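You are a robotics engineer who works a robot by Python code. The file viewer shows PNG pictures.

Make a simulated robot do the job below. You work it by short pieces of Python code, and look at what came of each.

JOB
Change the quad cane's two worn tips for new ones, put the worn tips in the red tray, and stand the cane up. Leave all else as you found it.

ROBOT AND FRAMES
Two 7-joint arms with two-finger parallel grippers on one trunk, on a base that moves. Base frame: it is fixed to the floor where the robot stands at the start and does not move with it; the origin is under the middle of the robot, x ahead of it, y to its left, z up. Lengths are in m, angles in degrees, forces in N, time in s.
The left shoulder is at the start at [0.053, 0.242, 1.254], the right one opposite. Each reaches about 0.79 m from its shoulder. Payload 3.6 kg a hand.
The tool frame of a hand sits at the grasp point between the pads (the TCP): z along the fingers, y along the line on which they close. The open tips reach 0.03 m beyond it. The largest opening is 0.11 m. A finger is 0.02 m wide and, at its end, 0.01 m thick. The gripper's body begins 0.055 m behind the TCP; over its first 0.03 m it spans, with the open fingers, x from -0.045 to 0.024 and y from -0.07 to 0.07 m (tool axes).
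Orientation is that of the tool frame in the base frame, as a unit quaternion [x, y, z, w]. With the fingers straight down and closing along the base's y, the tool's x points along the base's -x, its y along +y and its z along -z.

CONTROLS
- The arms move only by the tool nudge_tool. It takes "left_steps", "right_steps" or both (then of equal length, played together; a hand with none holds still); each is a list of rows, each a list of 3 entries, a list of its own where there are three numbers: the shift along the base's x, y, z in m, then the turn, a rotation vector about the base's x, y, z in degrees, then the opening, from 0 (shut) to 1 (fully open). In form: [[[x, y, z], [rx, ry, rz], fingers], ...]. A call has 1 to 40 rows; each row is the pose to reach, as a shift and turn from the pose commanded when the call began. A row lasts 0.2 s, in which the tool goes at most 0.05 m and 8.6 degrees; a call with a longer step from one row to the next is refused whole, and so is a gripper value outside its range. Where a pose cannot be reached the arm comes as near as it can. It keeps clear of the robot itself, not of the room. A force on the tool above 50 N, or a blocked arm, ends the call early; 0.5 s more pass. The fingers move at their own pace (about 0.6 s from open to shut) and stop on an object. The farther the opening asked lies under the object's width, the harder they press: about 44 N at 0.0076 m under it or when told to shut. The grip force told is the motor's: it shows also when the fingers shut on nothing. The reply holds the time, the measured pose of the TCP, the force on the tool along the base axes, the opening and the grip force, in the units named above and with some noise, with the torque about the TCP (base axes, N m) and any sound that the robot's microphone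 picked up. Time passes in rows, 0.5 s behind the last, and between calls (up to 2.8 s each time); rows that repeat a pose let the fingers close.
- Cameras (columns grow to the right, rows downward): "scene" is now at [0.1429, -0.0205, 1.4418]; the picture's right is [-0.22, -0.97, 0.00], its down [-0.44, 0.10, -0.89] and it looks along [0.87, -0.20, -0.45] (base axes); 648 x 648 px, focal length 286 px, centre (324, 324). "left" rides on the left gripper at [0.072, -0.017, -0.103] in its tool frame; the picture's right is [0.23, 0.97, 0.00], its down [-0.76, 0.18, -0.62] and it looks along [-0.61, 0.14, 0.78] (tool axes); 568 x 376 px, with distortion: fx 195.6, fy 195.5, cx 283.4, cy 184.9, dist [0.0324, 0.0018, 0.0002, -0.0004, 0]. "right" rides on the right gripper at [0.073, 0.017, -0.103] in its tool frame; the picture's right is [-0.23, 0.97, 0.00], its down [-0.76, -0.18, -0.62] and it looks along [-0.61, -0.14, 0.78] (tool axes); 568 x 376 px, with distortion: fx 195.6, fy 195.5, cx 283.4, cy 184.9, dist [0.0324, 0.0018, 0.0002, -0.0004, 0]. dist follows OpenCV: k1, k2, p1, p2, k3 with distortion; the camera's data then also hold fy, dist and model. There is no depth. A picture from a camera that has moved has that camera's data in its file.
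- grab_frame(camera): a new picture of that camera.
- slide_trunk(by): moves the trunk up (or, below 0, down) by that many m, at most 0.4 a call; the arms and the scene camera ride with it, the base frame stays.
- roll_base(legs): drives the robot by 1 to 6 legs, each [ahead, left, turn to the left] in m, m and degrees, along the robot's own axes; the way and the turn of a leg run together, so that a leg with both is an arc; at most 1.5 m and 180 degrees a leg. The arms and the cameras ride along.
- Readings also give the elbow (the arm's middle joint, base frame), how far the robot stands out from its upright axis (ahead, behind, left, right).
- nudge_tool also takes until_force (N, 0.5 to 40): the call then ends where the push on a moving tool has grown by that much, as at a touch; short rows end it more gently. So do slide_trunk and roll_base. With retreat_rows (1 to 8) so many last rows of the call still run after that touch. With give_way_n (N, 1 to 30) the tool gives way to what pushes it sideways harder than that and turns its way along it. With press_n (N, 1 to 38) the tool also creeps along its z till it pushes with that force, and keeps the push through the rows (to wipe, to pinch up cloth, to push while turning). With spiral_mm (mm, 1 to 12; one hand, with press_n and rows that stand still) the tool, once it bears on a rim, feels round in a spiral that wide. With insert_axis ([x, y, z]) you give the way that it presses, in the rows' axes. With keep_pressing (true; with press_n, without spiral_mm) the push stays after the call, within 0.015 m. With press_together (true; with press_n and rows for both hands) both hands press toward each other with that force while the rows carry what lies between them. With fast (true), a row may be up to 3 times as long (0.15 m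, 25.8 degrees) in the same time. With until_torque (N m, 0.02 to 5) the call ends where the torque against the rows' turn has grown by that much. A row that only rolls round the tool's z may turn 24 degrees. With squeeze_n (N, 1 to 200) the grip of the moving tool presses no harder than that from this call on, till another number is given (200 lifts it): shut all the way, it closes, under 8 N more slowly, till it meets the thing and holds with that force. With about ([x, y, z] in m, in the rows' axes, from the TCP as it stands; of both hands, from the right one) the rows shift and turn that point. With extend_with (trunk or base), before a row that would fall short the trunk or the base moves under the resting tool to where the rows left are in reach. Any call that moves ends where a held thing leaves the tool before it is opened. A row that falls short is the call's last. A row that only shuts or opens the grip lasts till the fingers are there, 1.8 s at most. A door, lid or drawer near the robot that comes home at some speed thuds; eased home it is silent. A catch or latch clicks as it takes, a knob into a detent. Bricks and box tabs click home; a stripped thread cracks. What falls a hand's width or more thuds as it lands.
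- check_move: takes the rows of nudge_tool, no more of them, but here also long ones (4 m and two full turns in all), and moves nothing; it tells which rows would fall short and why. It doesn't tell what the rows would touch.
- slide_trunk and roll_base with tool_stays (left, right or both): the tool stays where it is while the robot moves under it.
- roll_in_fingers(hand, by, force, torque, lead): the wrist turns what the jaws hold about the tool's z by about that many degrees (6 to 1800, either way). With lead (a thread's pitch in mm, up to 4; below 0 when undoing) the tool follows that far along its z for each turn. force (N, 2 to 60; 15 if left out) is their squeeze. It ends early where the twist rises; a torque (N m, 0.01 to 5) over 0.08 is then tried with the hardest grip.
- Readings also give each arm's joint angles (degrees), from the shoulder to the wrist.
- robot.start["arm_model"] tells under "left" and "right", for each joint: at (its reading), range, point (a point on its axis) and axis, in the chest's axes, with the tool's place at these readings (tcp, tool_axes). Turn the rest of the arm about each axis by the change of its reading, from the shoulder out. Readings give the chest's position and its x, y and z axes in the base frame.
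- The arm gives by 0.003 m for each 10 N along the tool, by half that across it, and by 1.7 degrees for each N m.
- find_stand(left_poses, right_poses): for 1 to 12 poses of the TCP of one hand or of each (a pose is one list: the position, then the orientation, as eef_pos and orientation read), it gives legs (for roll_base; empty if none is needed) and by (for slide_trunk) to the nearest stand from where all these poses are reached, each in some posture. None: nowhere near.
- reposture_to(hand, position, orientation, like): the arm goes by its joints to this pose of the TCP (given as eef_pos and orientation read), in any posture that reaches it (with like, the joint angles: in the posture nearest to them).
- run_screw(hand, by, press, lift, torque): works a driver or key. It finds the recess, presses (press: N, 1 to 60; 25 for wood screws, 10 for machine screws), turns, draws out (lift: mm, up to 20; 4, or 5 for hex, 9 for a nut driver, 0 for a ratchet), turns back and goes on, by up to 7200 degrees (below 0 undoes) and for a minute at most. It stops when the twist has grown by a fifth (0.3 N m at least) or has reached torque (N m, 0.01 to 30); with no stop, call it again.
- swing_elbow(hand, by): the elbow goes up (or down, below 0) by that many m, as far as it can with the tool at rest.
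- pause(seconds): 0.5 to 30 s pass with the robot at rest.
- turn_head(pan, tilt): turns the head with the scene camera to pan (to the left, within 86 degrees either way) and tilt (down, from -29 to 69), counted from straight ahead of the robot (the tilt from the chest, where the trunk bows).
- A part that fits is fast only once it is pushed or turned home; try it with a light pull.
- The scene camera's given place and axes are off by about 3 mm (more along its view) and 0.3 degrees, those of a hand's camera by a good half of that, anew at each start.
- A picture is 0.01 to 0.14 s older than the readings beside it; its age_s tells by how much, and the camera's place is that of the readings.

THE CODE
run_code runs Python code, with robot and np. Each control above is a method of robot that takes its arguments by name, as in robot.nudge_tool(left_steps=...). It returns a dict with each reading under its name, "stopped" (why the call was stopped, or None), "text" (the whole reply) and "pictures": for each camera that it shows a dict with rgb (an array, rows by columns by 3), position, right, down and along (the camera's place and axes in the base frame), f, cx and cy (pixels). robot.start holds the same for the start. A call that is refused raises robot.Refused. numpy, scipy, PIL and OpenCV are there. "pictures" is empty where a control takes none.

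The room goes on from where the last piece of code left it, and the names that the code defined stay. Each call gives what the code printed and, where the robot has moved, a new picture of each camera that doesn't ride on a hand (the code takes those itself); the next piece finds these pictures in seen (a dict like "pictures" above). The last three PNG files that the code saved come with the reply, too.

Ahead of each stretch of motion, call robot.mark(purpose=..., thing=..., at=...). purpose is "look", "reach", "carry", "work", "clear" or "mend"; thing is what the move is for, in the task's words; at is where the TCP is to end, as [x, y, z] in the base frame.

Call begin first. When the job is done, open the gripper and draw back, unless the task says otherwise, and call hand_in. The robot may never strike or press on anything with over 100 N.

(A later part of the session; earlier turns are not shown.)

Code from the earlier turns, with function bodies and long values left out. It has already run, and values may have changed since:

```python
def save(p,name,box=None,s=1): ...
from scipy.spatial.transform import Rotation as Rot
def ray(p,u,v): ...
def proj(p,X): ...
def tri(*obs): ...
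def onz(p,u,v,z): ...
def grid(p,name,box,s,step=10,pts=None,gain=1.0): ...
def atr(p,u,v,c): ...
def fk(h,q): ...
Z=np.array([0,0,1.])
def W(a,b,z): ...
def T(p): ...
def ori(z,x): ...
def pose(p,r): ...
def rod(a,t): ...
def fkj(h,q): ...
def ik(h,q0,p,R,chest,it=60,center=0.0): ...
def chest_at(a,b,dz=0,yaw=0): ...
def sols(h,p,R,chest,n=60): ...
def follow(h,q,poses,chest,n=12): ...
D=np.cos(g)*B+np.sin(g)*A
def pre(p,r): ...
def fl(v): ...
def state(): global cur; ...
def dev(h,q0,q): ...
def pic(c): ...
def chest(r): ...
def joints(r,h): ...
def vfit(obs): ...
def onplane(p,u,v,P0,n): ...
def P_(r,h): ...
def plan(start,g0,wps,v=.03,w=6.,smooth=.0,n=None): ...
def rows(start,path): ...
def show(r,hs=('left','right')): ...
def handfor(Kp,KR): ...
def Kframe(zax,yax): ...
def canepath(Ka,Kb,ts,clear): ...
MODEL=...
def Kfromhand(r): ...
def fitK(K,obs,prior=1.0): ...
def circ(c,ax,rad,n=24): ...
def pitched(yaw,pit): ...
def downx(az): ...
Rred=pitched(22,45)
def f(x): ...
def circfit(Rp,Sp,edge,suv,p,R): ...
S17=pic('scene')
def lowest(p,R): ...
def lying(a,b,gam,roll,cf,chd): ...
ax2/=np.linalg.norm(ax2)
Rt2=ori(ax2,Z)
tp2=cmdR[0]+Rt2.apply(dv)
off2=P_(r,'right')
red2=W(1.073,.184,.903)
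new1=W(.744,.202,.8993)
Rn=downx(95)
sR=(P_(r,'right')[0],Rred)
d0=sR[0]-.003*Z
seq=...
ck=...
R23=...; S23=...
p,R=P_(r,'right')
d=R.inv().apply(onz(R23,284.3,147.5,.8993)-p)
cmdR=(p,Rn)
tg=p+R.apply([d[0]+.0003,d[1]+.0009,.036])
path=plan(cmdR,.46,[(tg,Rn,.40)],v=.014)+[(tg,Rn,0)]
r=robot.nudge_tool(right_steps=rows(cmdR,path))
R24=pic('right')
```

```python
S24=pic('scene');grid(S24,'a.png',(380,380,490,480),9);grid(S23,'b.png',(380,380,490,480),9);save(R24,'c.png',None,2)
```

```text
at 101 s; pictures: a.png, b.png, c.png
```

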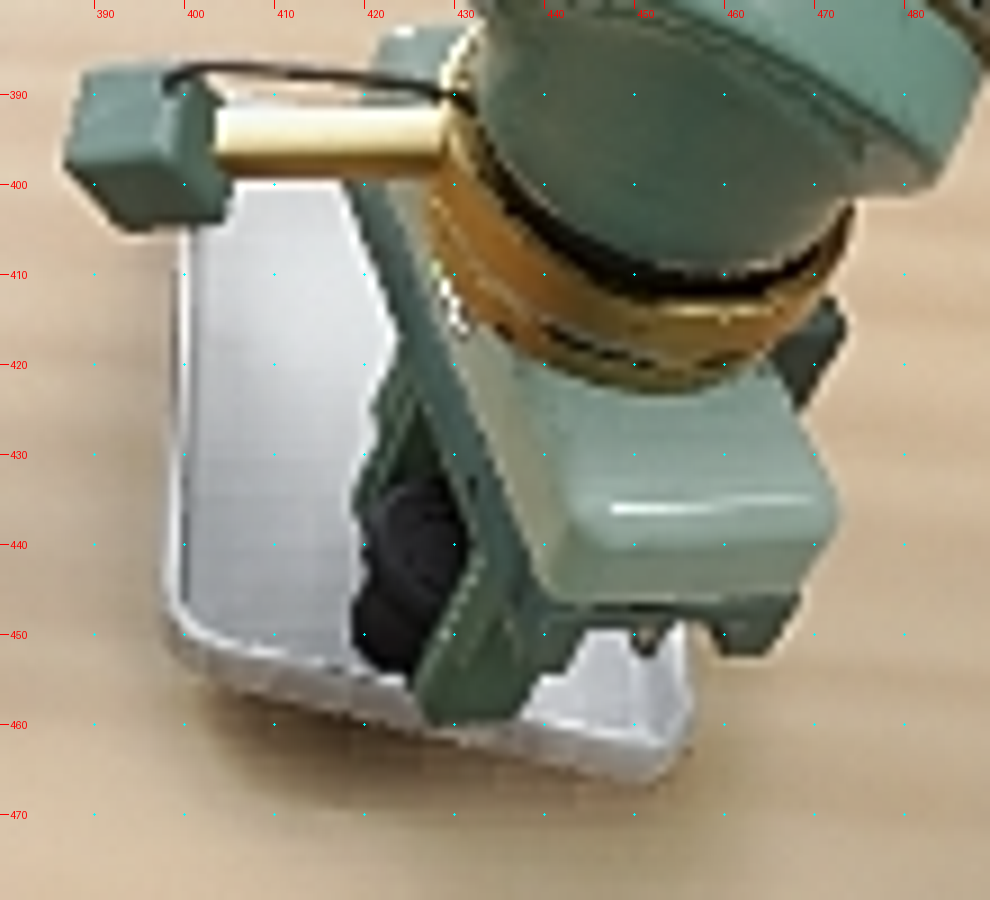

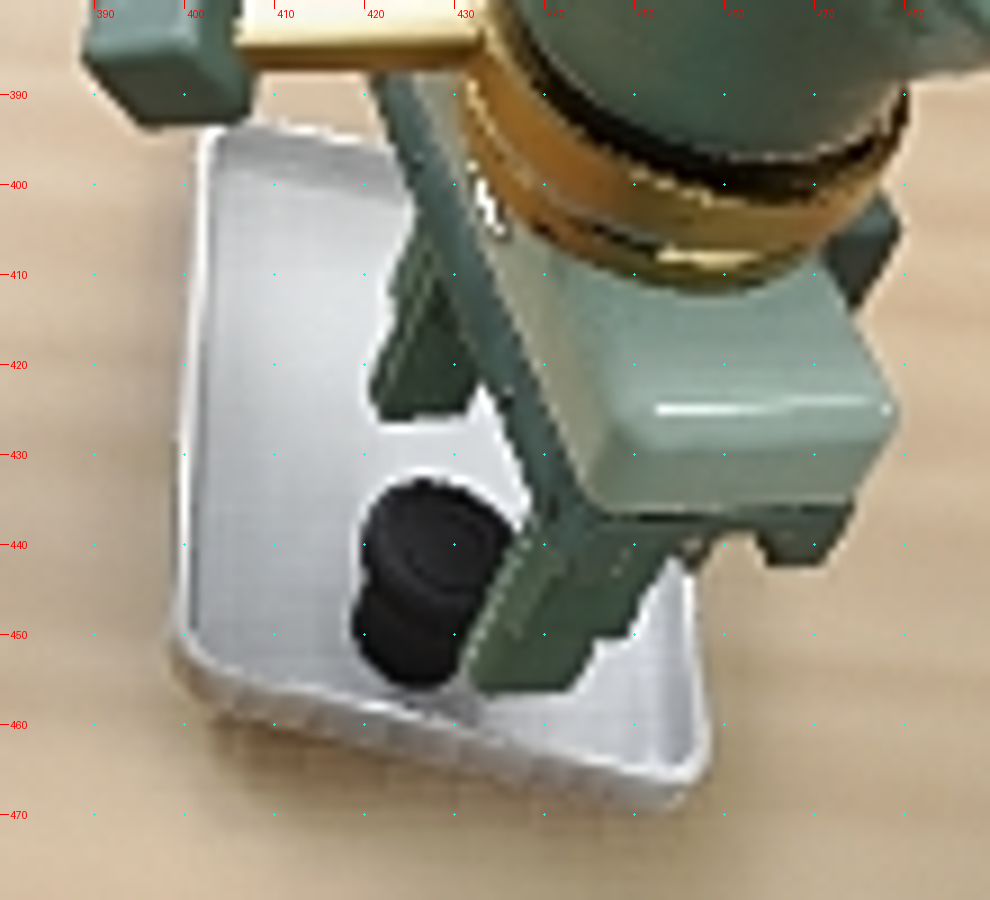

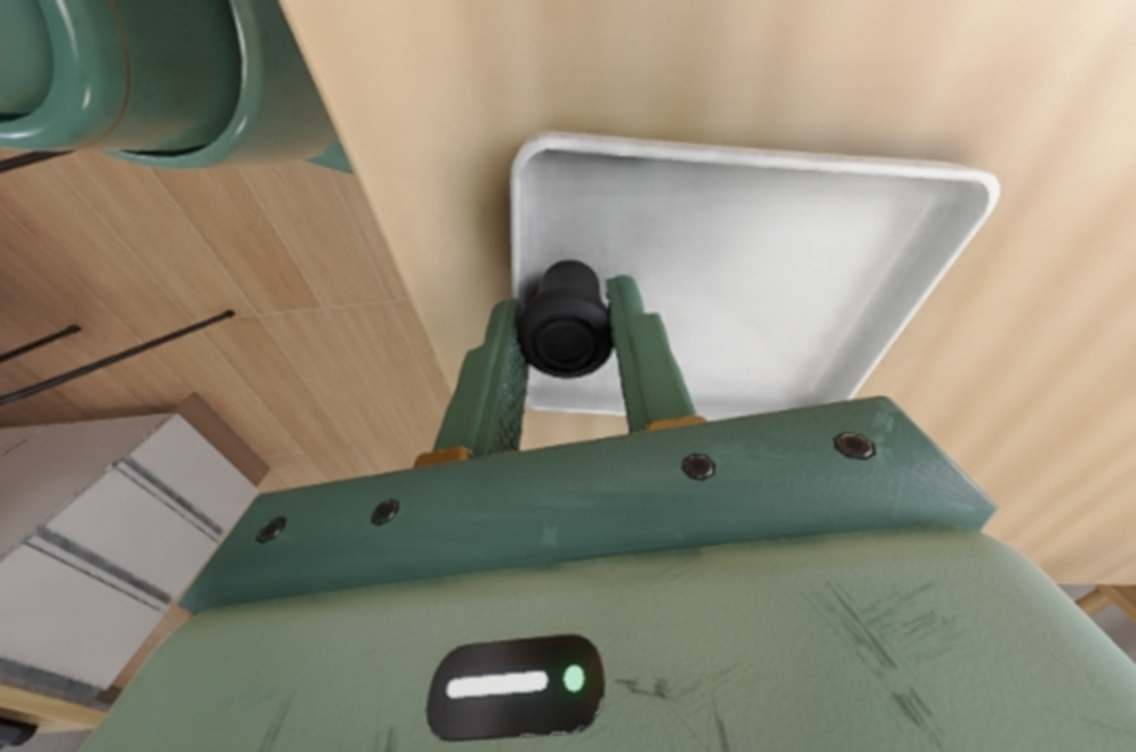

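```python
pre2=off2[0]-.004*ax2
robot.mark(purpose='carry',thing='second new tip',at=fl(pre2))
cmdR=(tg,Rn);path=plan(cmdR,0,[(tg+.055*Z,Rn,0)],v=.016)
r=robot.nudge_tool(right_steps=rows(cmdR,path));show(r,['right'])
R25=pic('right');S25=pic('scene');grid(R25,'b.png',(240,110,320,200),10,gain=1.6);grid(S25,'a.png',(380,380,490,480),9)
```

```text
t 102.5 stopped None
right T [0.7442 0.202  0.9612] z [-0.005  0.007 -1.   ] x [-0.094  0.996  0.008] 
   F [-0.2 -0.7  0. ] Tq [-0.01  0.02 -0.01] gap 0.0312 43.9 q [106.9, 46.8, -125.2, 117.0, -115.1, 73.7, -41.9] el [ 0.65 -0.04  1.29]
  * right joints allow a turn about the tool's z of [250.0, -130.0]
at 103 s; pictures: scene, b.png, a.png
```

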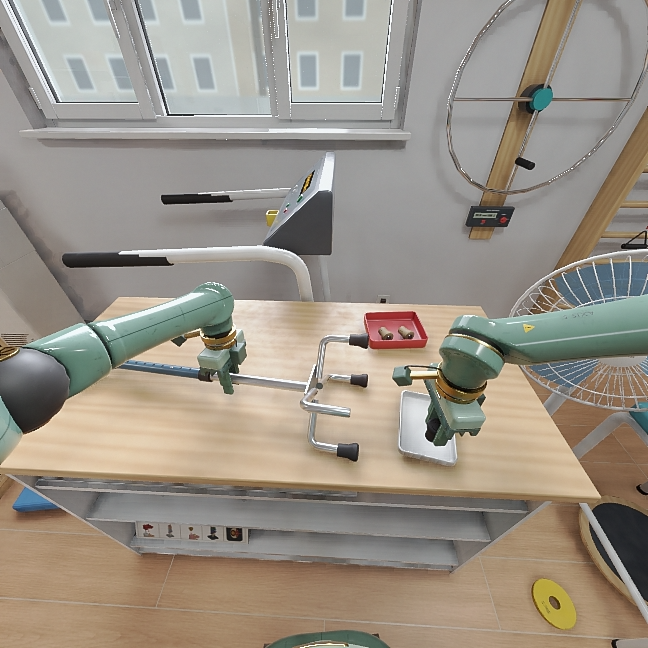

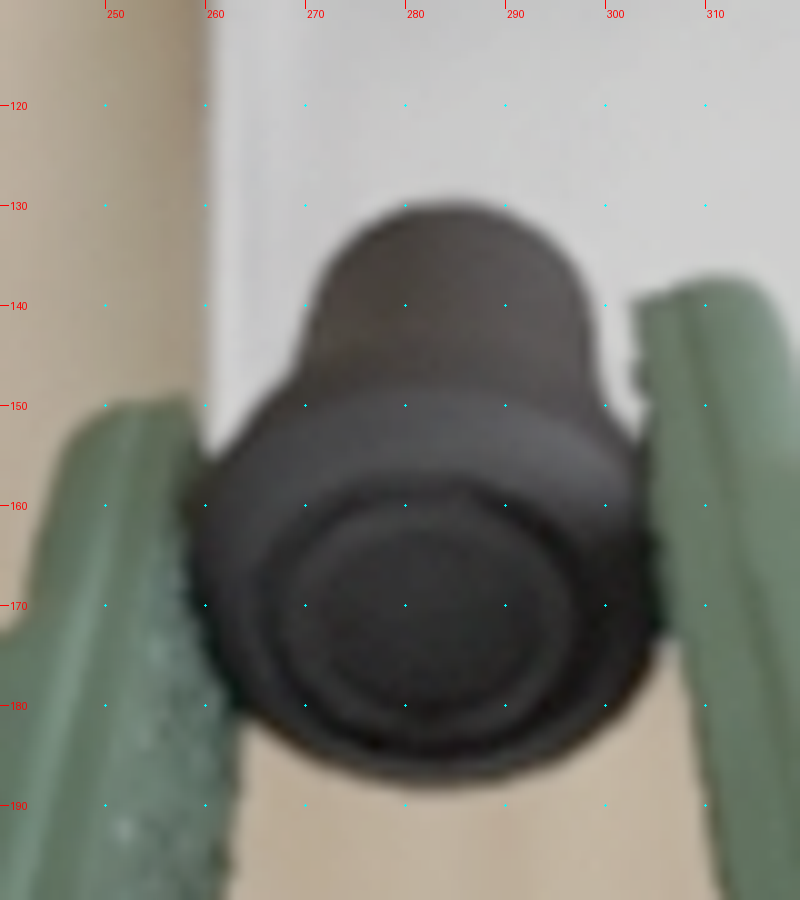

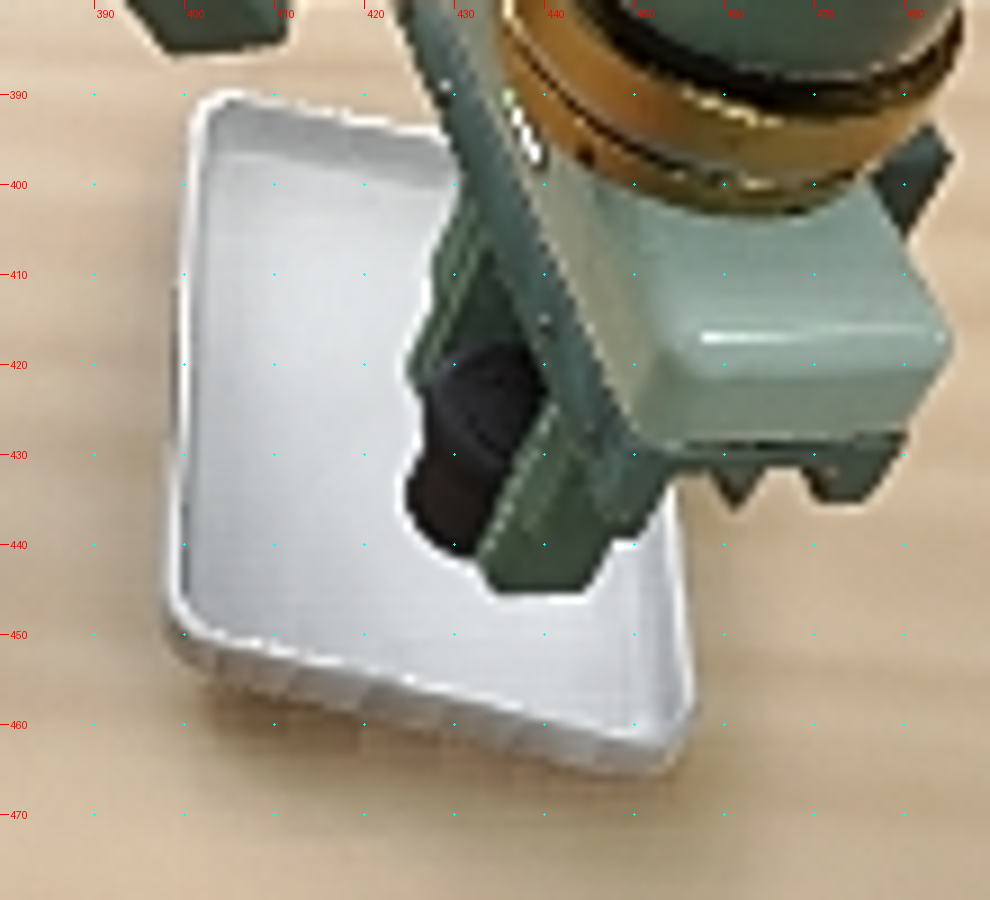

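```python
tilt=Rot.from_euler('x',-4,degrees=True);print(tilt.apply([0,0,1]))
Rt3=Rt2*tilt.inv()
sR=(P_(r,'right')[0],Rn)
seq=[(pre2-.03*ax2,pitched(83,12),0),(pre2,Rt3,0)]
path=plan(sR,0,seq,v=.025,w=6.5,smooth=1)
ck=robot.check_move(right_steps=rows(sR,path+[(tp2+.02*ax2,Rt3,0)]))['text'];print(ck,len(path))
if ck.startswith('every'):
    r=robot.nudge_tool(right_steps=rows(sR,path));show(r);print(T(pre2))
    S26=pic('scene');R26=pic('right');grid(R26,'b.png',(240,90,320,200),9,gain=1.4);grid(S26,'a.png',(295,380,415,450),10)
```

```text
[0.     0.0698 0.9976]
every row is in reach 18
t 106.5 stopped None
left T [0.8727 0.622  0.9141] z [-0.128 -0.014 -0.992] x [ 0.186  0.982 -0.038] 
   F [-0.8 -1.1 17.9] Tq [-0.2  -0.06 -0.3 ] gap 0.0211 44.4 q [79.5, 19.6, -90.0, 53.2, 116.2, -99.7, -41.6] el [0.64 0.74 1.17]
right T [0.7212 0.2896 1.0072] z [ 0.104  0.992 -0.077] x [0.011 0.076 0.997] 
   F [-0.2 -0.2 -0.6] Tq [-0.01  0.01  0.  ] gap 0.0312 43.6 q [45.9, 64.6, -76.4, 112.6, -13.9, 35.7, -132.3] el [ 0.54 -0.11  1.14]
  * right joints allow a turn about the tool's z of [350.0, -70.0]
[0.7206 0.2895 1.0084]
at 107 s; pictures: scene, b.png, a.png
```

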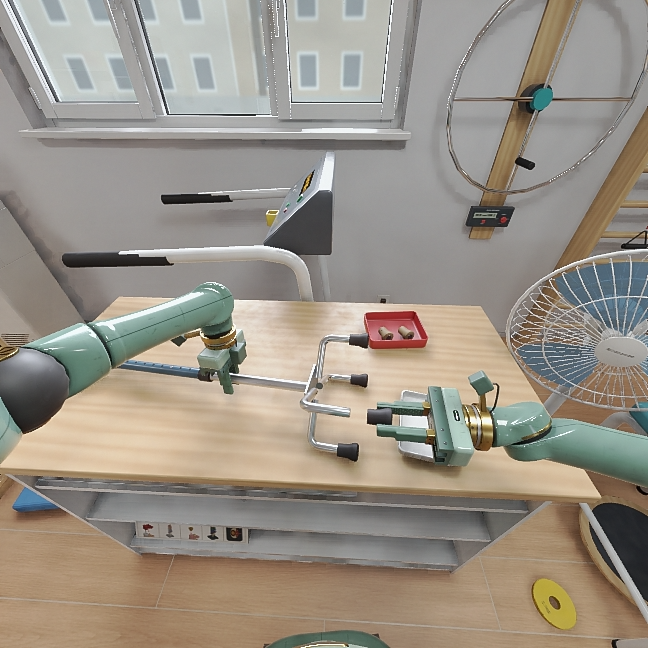

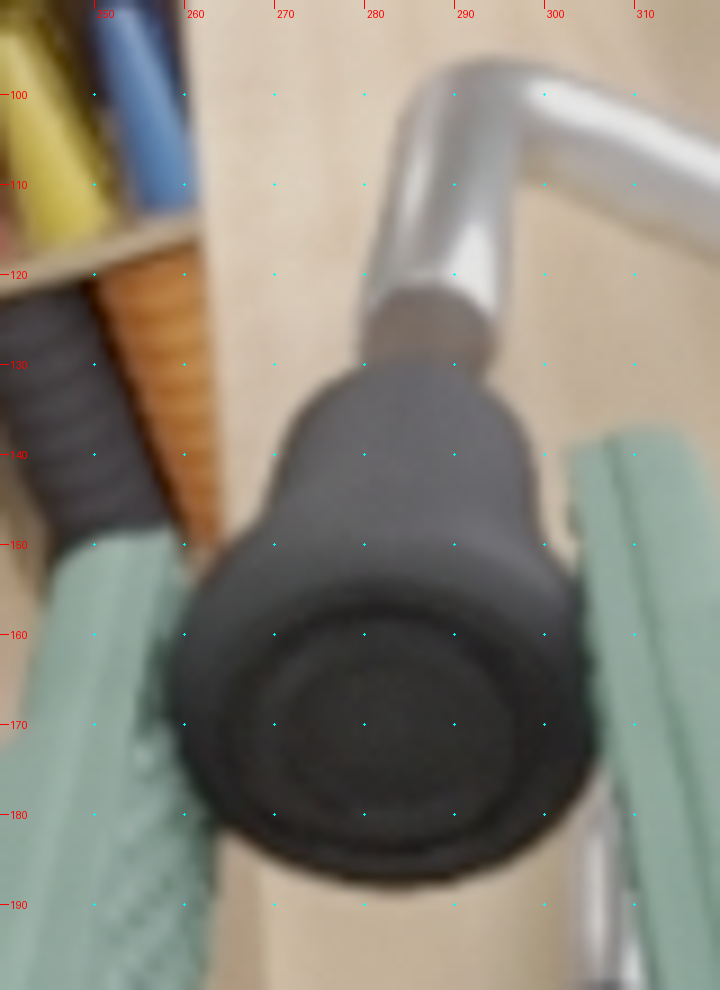

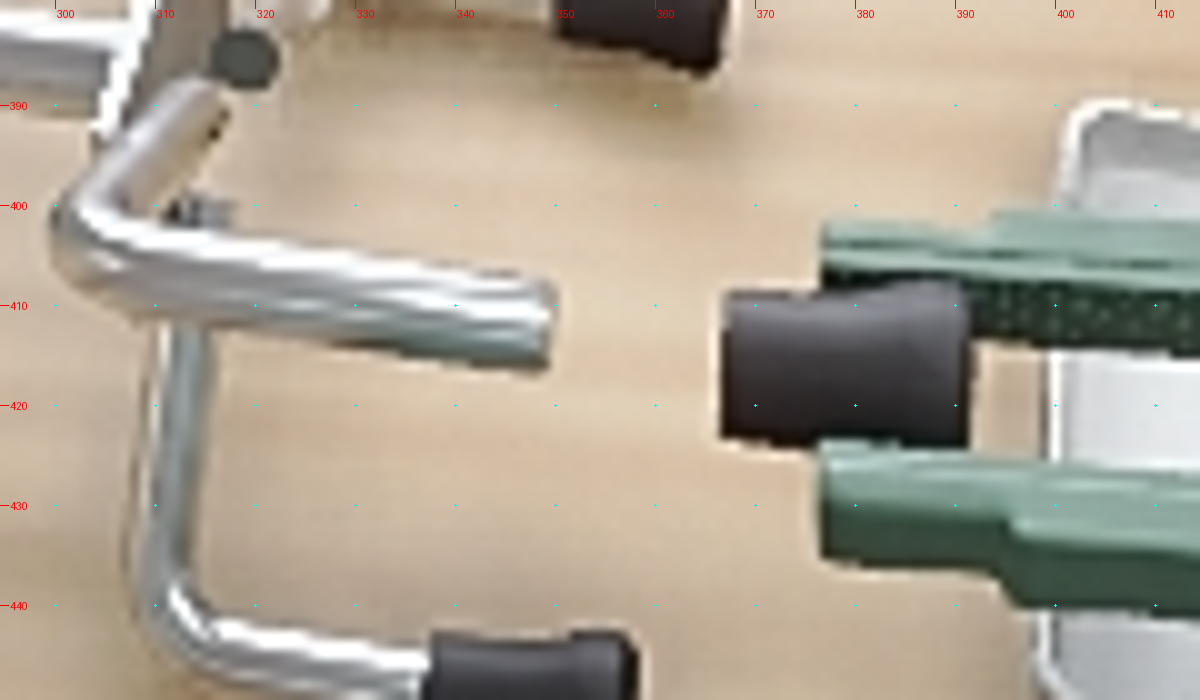

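```python
p,R=P_(r,'right')
leg=circfit(R26,S26,[(279.5,128),(281.3,123.7),(286.5,121.2),(292,122.8),(294.6,127.5),(294,131.5)],(349.7,412),p,Rt2)
mo=circfit(R26,S26,[(271,139),(274.3,133.5),(279,130.4),(284.5,129.4),(290,130.4),(295,133.8),(298.2,139)],(366.8,415.9),p,Rt2)
print(leg-mo)
```

```text
[ 0.0014 -0.0021  0.0752  0.0072] [ 0.09 -0.04 -0.08  0.07 -0.02 -0.01  0.02  0.35]
[ 0.0011 -0.0025  0.047   0.0118] [ 0.07 -0.07 -0.03  0.    0.07 -0.02 -0.02  0.    0.05]
[ 0.0003  0.0004  0.0282 -0.0046]
at 107 s; pictures: none, as the robot has not moved
```

```python
base2=p.copy()
robot.mark(purpose='work',thing='second new tip',at=fl(p+Rt2.apply([0,0,.058])))
zs=[.004,.009,.014,.019,.023,.026,.028,.030,.032,.034,.036,.038,.04]
r=robot.nudge_tool(right_steps=[[fl(Rt2.apply([.0008,.0008,z])),[0,0,0],0] for z in zs],until_force=12);show(r)
print(Rt2.inv().apply(P_(r,'right')[0]-base2),Rt2.inv().apply(r['right_force']))
S27=pic('scene');R27=pic('right');grid(R27,'b.png',(240,90,320,200),9,gain=1.4);grid(S27,'a.png',(295,380,415,450),10)
```

```text
t 109.5 stopped None
left T [0.8727 0.622  0.914 ] z [-0.126 -0.015 -0.992] x [ 0.186  0.982 -0.039] 
   F [ 0.6  0.2 18.9] Tq [ 0.01  0.24 -0.19] gap 0.0211 44.1 q [79.5, 19.6, -90.0, 53.2, 116.1, -99.6, -41.7] el [0.64 0.74 1.17]
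right T [0.7277 0.3266 1.0059] z [ 0.106  0.991 -0.078] x [0.01  0.077 0.997] 
   F [-0.1 -2.5  2.3] Tq [ 0.08 -0.02 -0.01] gap 0.0312 43.4 q [47.7, 58.5, -77.4, 111.5, -14.9, 30.1, -128.3] el [ 0.56 -0.08  1.12]
  * right joints allow a turn about the tool's z of [360.0, -80.0]
[ 0.0017 -0.0004  0.0375] [ 2.0933  0.403  -2.6675]
at 109 s; pictures: scene, b.png, a.png
```

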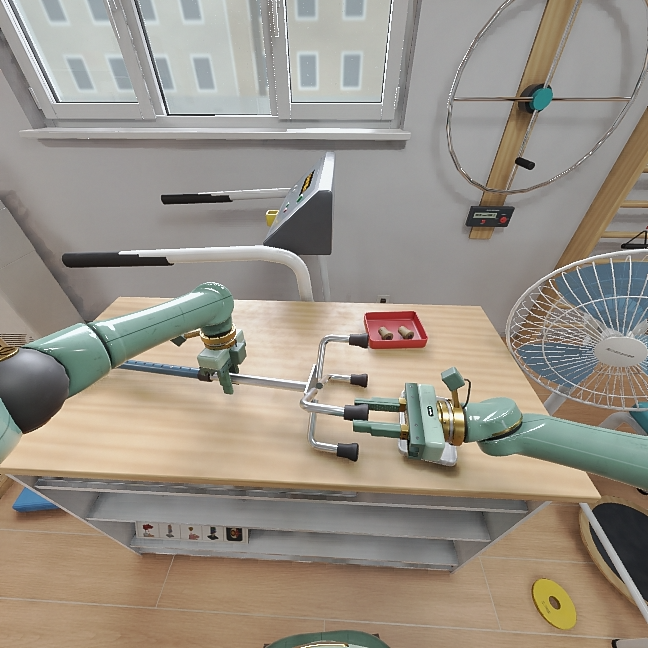

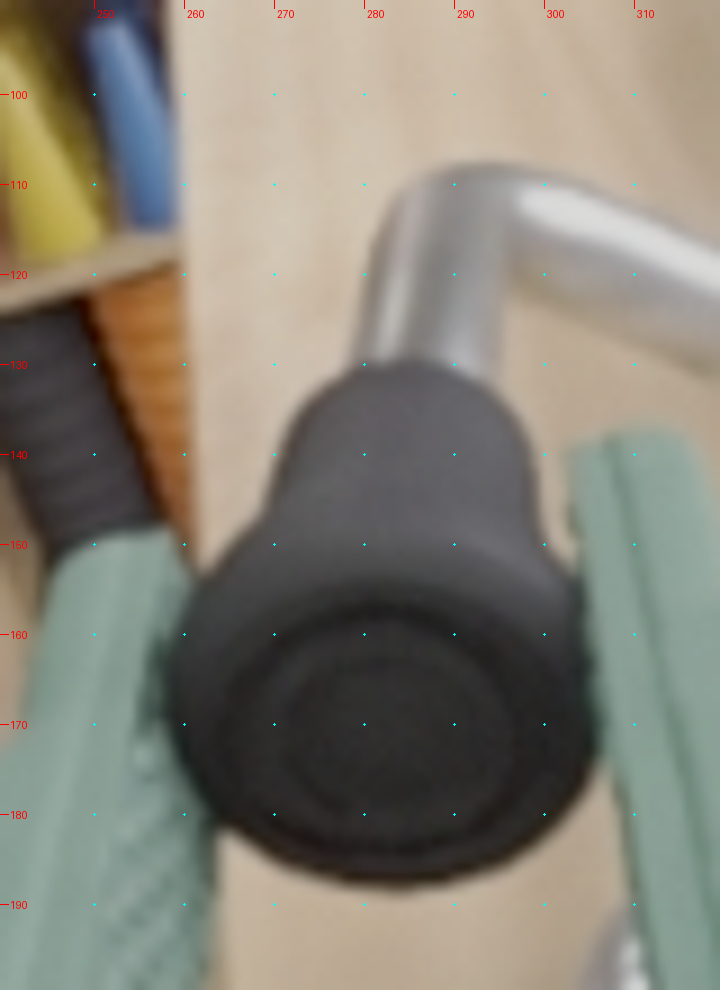

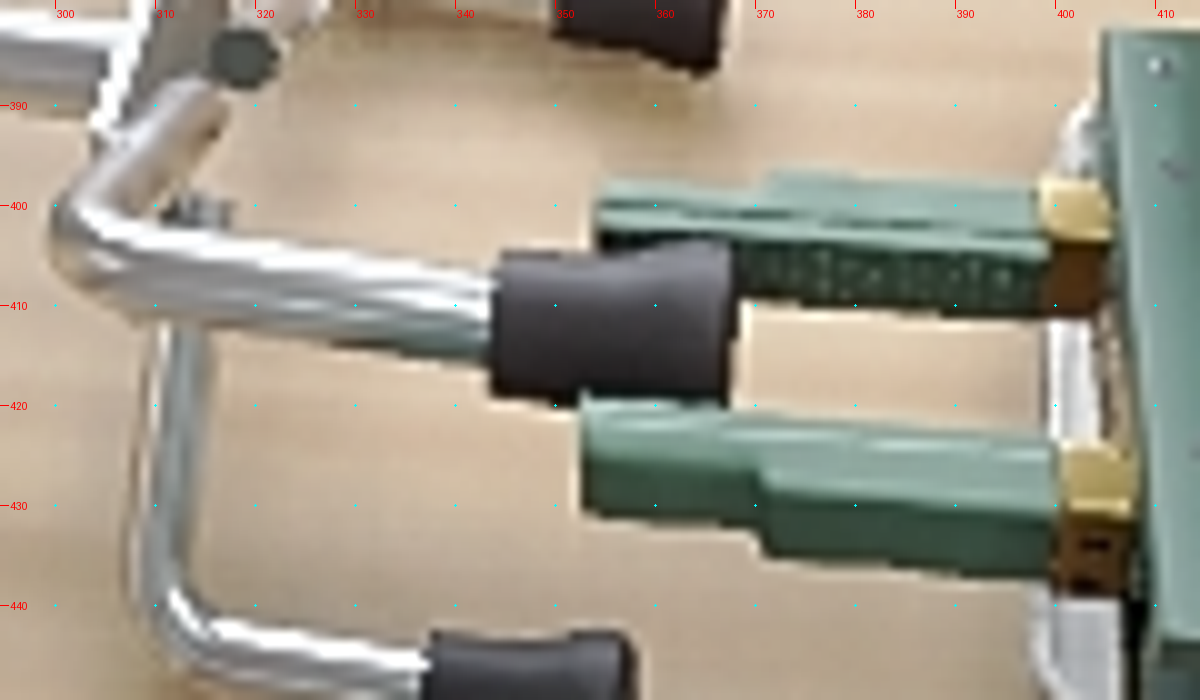

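```python
n=23
zs=np.arange(1,n+1)*.0016;an=np.r_[np.arange(1,10)*3.5,31.5-np.arange(1,15)*3.]
r=robot.nudge_tool(right_steps=[[fl(Rt2.apply([.0007,0,z])),fl(a*ax2),0] for z,a in zip(zs,an)],until_force=29);show(r)
print(Rt2.inv().apply(P_(r,'right')[0]-base2),Rt2.inv().apply(r['right_force']))
S28=pic('scene');R28=pic('right');grid(R28,'b.png',(220,90,340,200),8,gain=1.4);grid(S28,'a.png',(290,370,420,470),8)
```

```text
t 114.4 stopped stopped in row 22 (right hand): the force on the tool changed by as much as was asked; the commanded pose now lies on the row's line, as far along as the tool got
left T [0.8761 0.6308 0.914 ] z [-0.127 -0.005 -0.992] x [ 0.186  0.982 -0.029] 
   F [ 0.9  2.2 -2.1] Tq [-0.26  0.05 -0.13] gap 0.0211 44.0 q [79.7, 19.9, -89.9, 52.9, 116.0, -100.2, -42.0] el [0.64 0.74 1.17]
right T [0.7342 0.3516 1.0043] z [ 0.106  0.991 -0.08 ] x [-0.031  0.084  0.996] 
   F [0.8 0.4 0.1] Tq [ 0.04  0.   -0.06] gap 0.0312 43.1 q [48.9, 54.6, -77.9, 111.0, -16.4, 26.0, -127.0] el [ 0.57 -0.07  1.11]
  * right joints allow a turn about the tool's z of [360.0, -80.0]
  * heard snap
  * stopped in row 22 (right hand) the force on the tool changed by as much as was asked; the commanded pose now lies on the row's line, as far along as the tool got
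[0.0022 0.0014 0.0634] [0.1428 0.7276 0.5294]
at 114 s; pictures: scene, b.png, a.png
```

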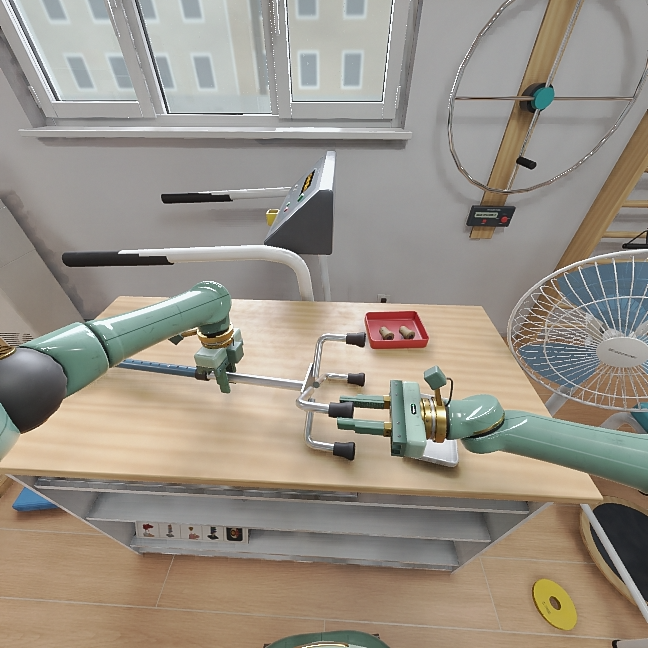

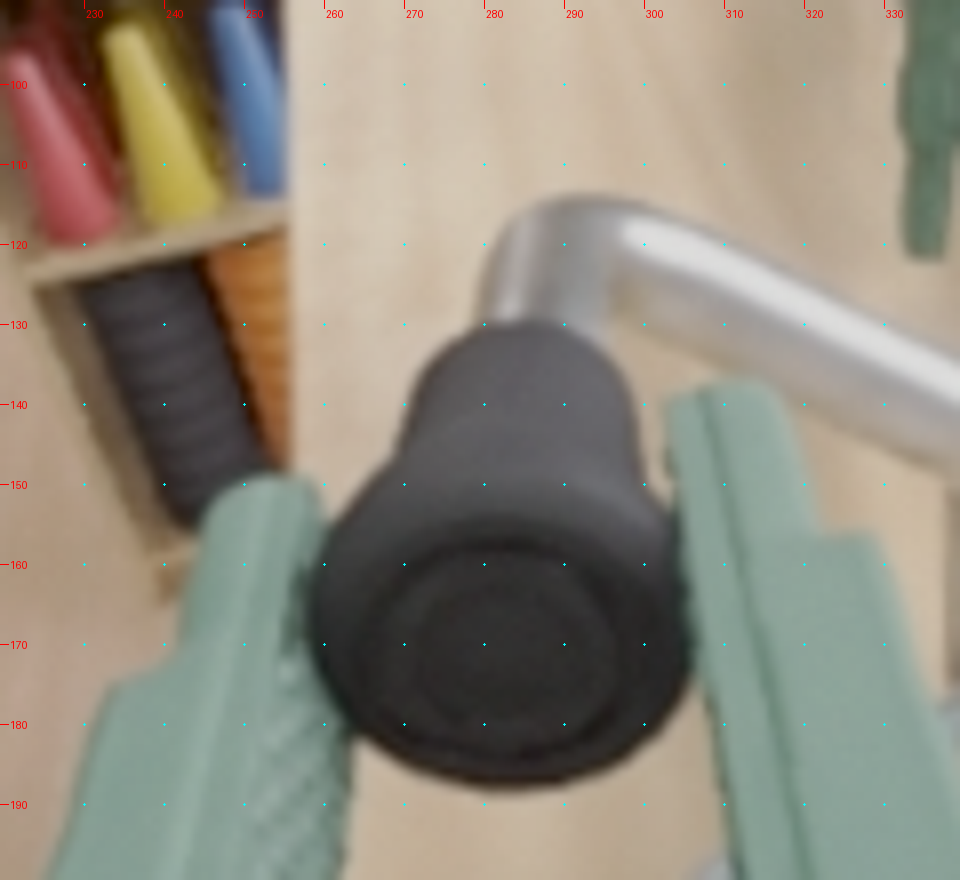

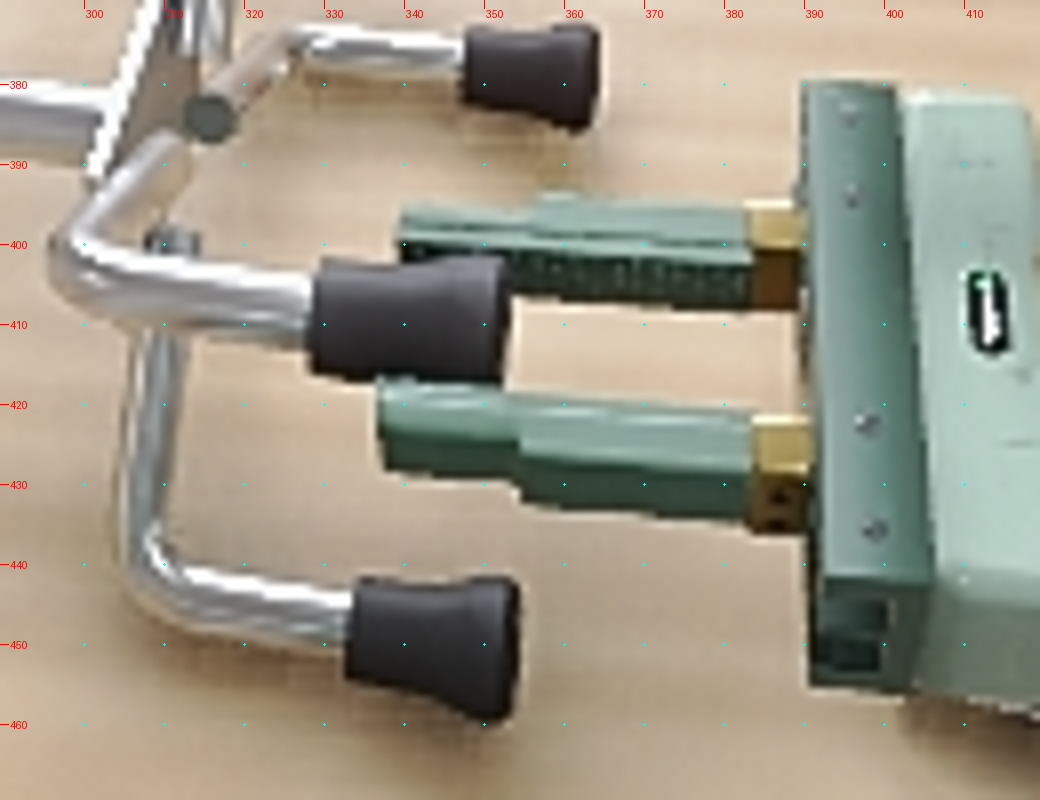

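```python
relL=P_(r,'left');relR=P_(r,'right')
r=robot.nudge_tool(right_steps=[[fl(-z*ax2),[0,0,0],0] for z in (.002,.004,.006,.008)]);show(r)
print(Rt2.inv().apply(P_(r,'right')[0]-base2),Rt2.inv().apply(r['right_force']))
S29=pic('scene');R29=pic('right');grid(R29,'b.png',(220,90,340,200),8,gain=1.4);grid(S29,'a.png',(290,370,420,470),8)
```

```text
t 115.5 stopped None
left T [0.8745 0.6272 0.914 ] z [-0.128 -0.004 -0.992] x [ 0.188  0.982 -0.028] 
   F [-3.8 -4.9 -2.5] Tq [-0.23  0.03  0.05] gap 0.0211 43.7 q [79.8, 19.7, -90.1, 53.2, 116.1, -100.3, -41.3] el [0.64 0.73 1.17]
right T [0.7323 0.3484 1.0045] z [ 0.109  0.991 -0.082] x [-0.033  0.086  0.996] 
   F [ 4.2 10.8  1.3] Tq [ 0.02 -0.05 -0.09] gap 0.0312 44.1 q [48.3, 55.2, -77.4, 111.1, -16.4, 26.4, -127.4] el [ 0.56 -0.07  1.11]
  * right joints allow a turn about the tool's z of [360.0, -80.0]
[0.0021 0.0001 0.0599] [ 2.2065  2.1202 11.2439]
at 116 s; pictures: scene, b.png, a.png
```

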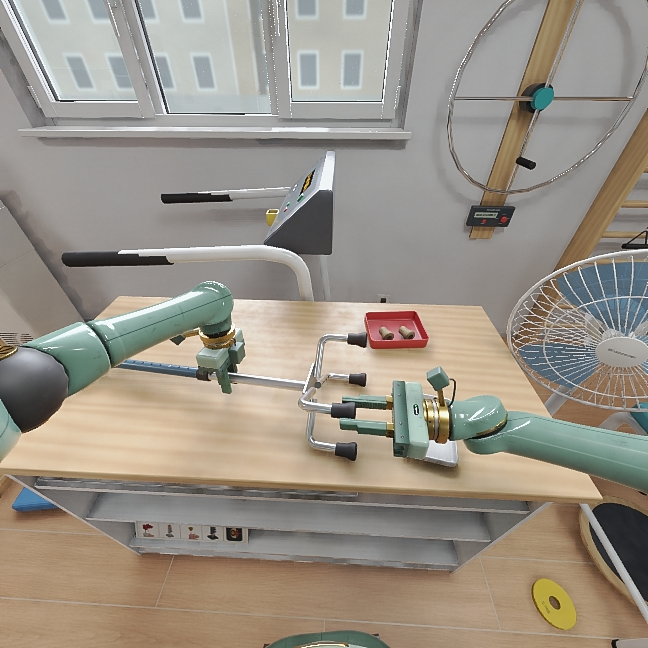

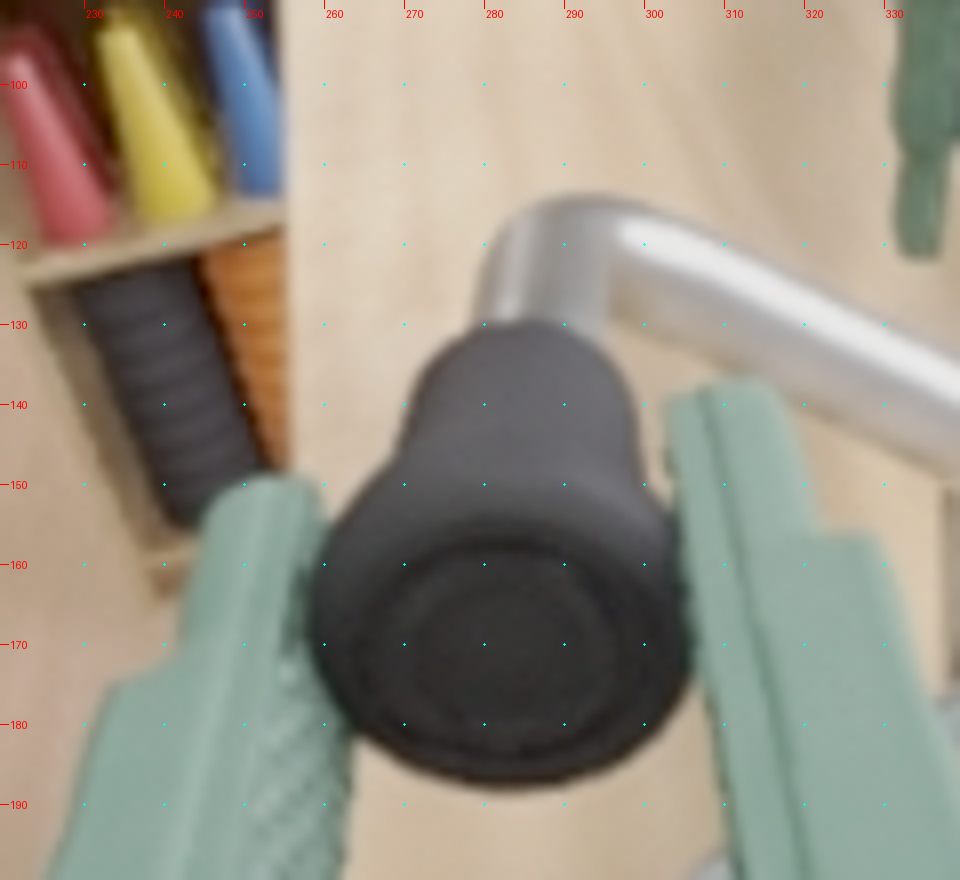

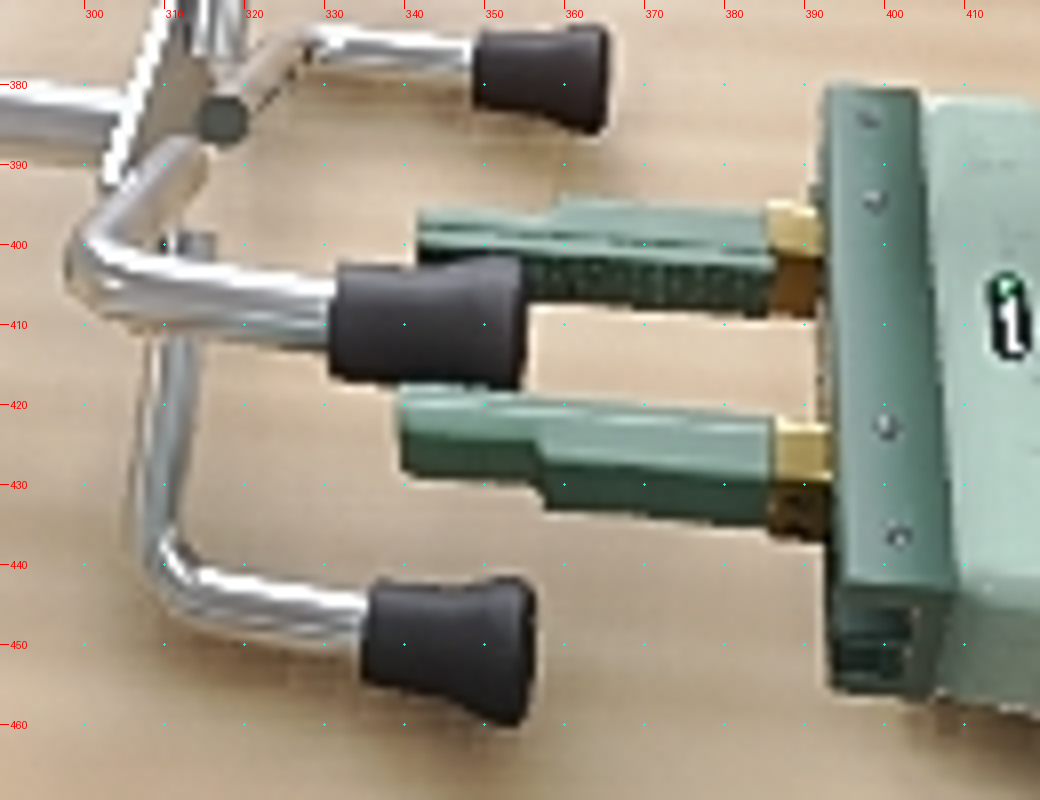

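```python
p,R=P_(r,'right');sR=(relR[0]-.008*ax2,R)
wait=W(.785,.195,1.07);Rw=ori(D,Z)
robot.mark(purpose='clear',thing='second new tip',at=fl(wait))
path=[(p,R,0),(p,R,.55)]+plan((p,R),.55,[(p-.06*ax2,R,.6),(wait,Rw,1)],v=.028,smooth=1)
r=robot.nudge_tool(right_steps=rows(sR,path));show(r)
K=Kfromhand(r);S30=pic('scene');R30=pic('right');L30=pic('left');print(lowest(*K))
pts=K[0]+K[1].apply(MODEL)
grid(S30,'a.png',(100,300,440,480),3.6,step=20,pts=pts);grid(R30,'b.png',(200,60,400,240),6,step=10,pts=pts);grid(L30,'c.png',(150,0,420,260),3,step=20,pts=pts)
```

```text
t 119.2 stopped None
left T [0.8747 0.6277 0.914 ] z [-0.127 -0.002 -0.992] x [ 0.188  0.982 -0.027] 
   F [ 1.1 -4.7 -2.7] Tq [ 0.03  0.05 -0.17] gap 0.0211 43.7 q [79.6, 19.5, -90.1, 52.6, 115.9, -100.2, -41.9] el [0.64 0.73 1.17]
right T [0.7824 0.1944 1.0681] z [0.174 0.985 0.001] x [-0.004 -0.001  1.   ] 
   F [ 0.5 -0.4  0.9] Tq [-0.   -0.01 -0.02] gap 0.1084 0.0 q [48.1, 72.7, -68.0, 103.0, -13.8, 55.0, -132.2] el [ 0.52 -0.13  1.17]
  * right joints allow a turn about the tool's z of [330.0, -70.0]
(np.float64(-0.000891722947634177), np.float64(0.010853895594711949))
at 119 s; pictures: scene, a.png, b.png, c.png
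```

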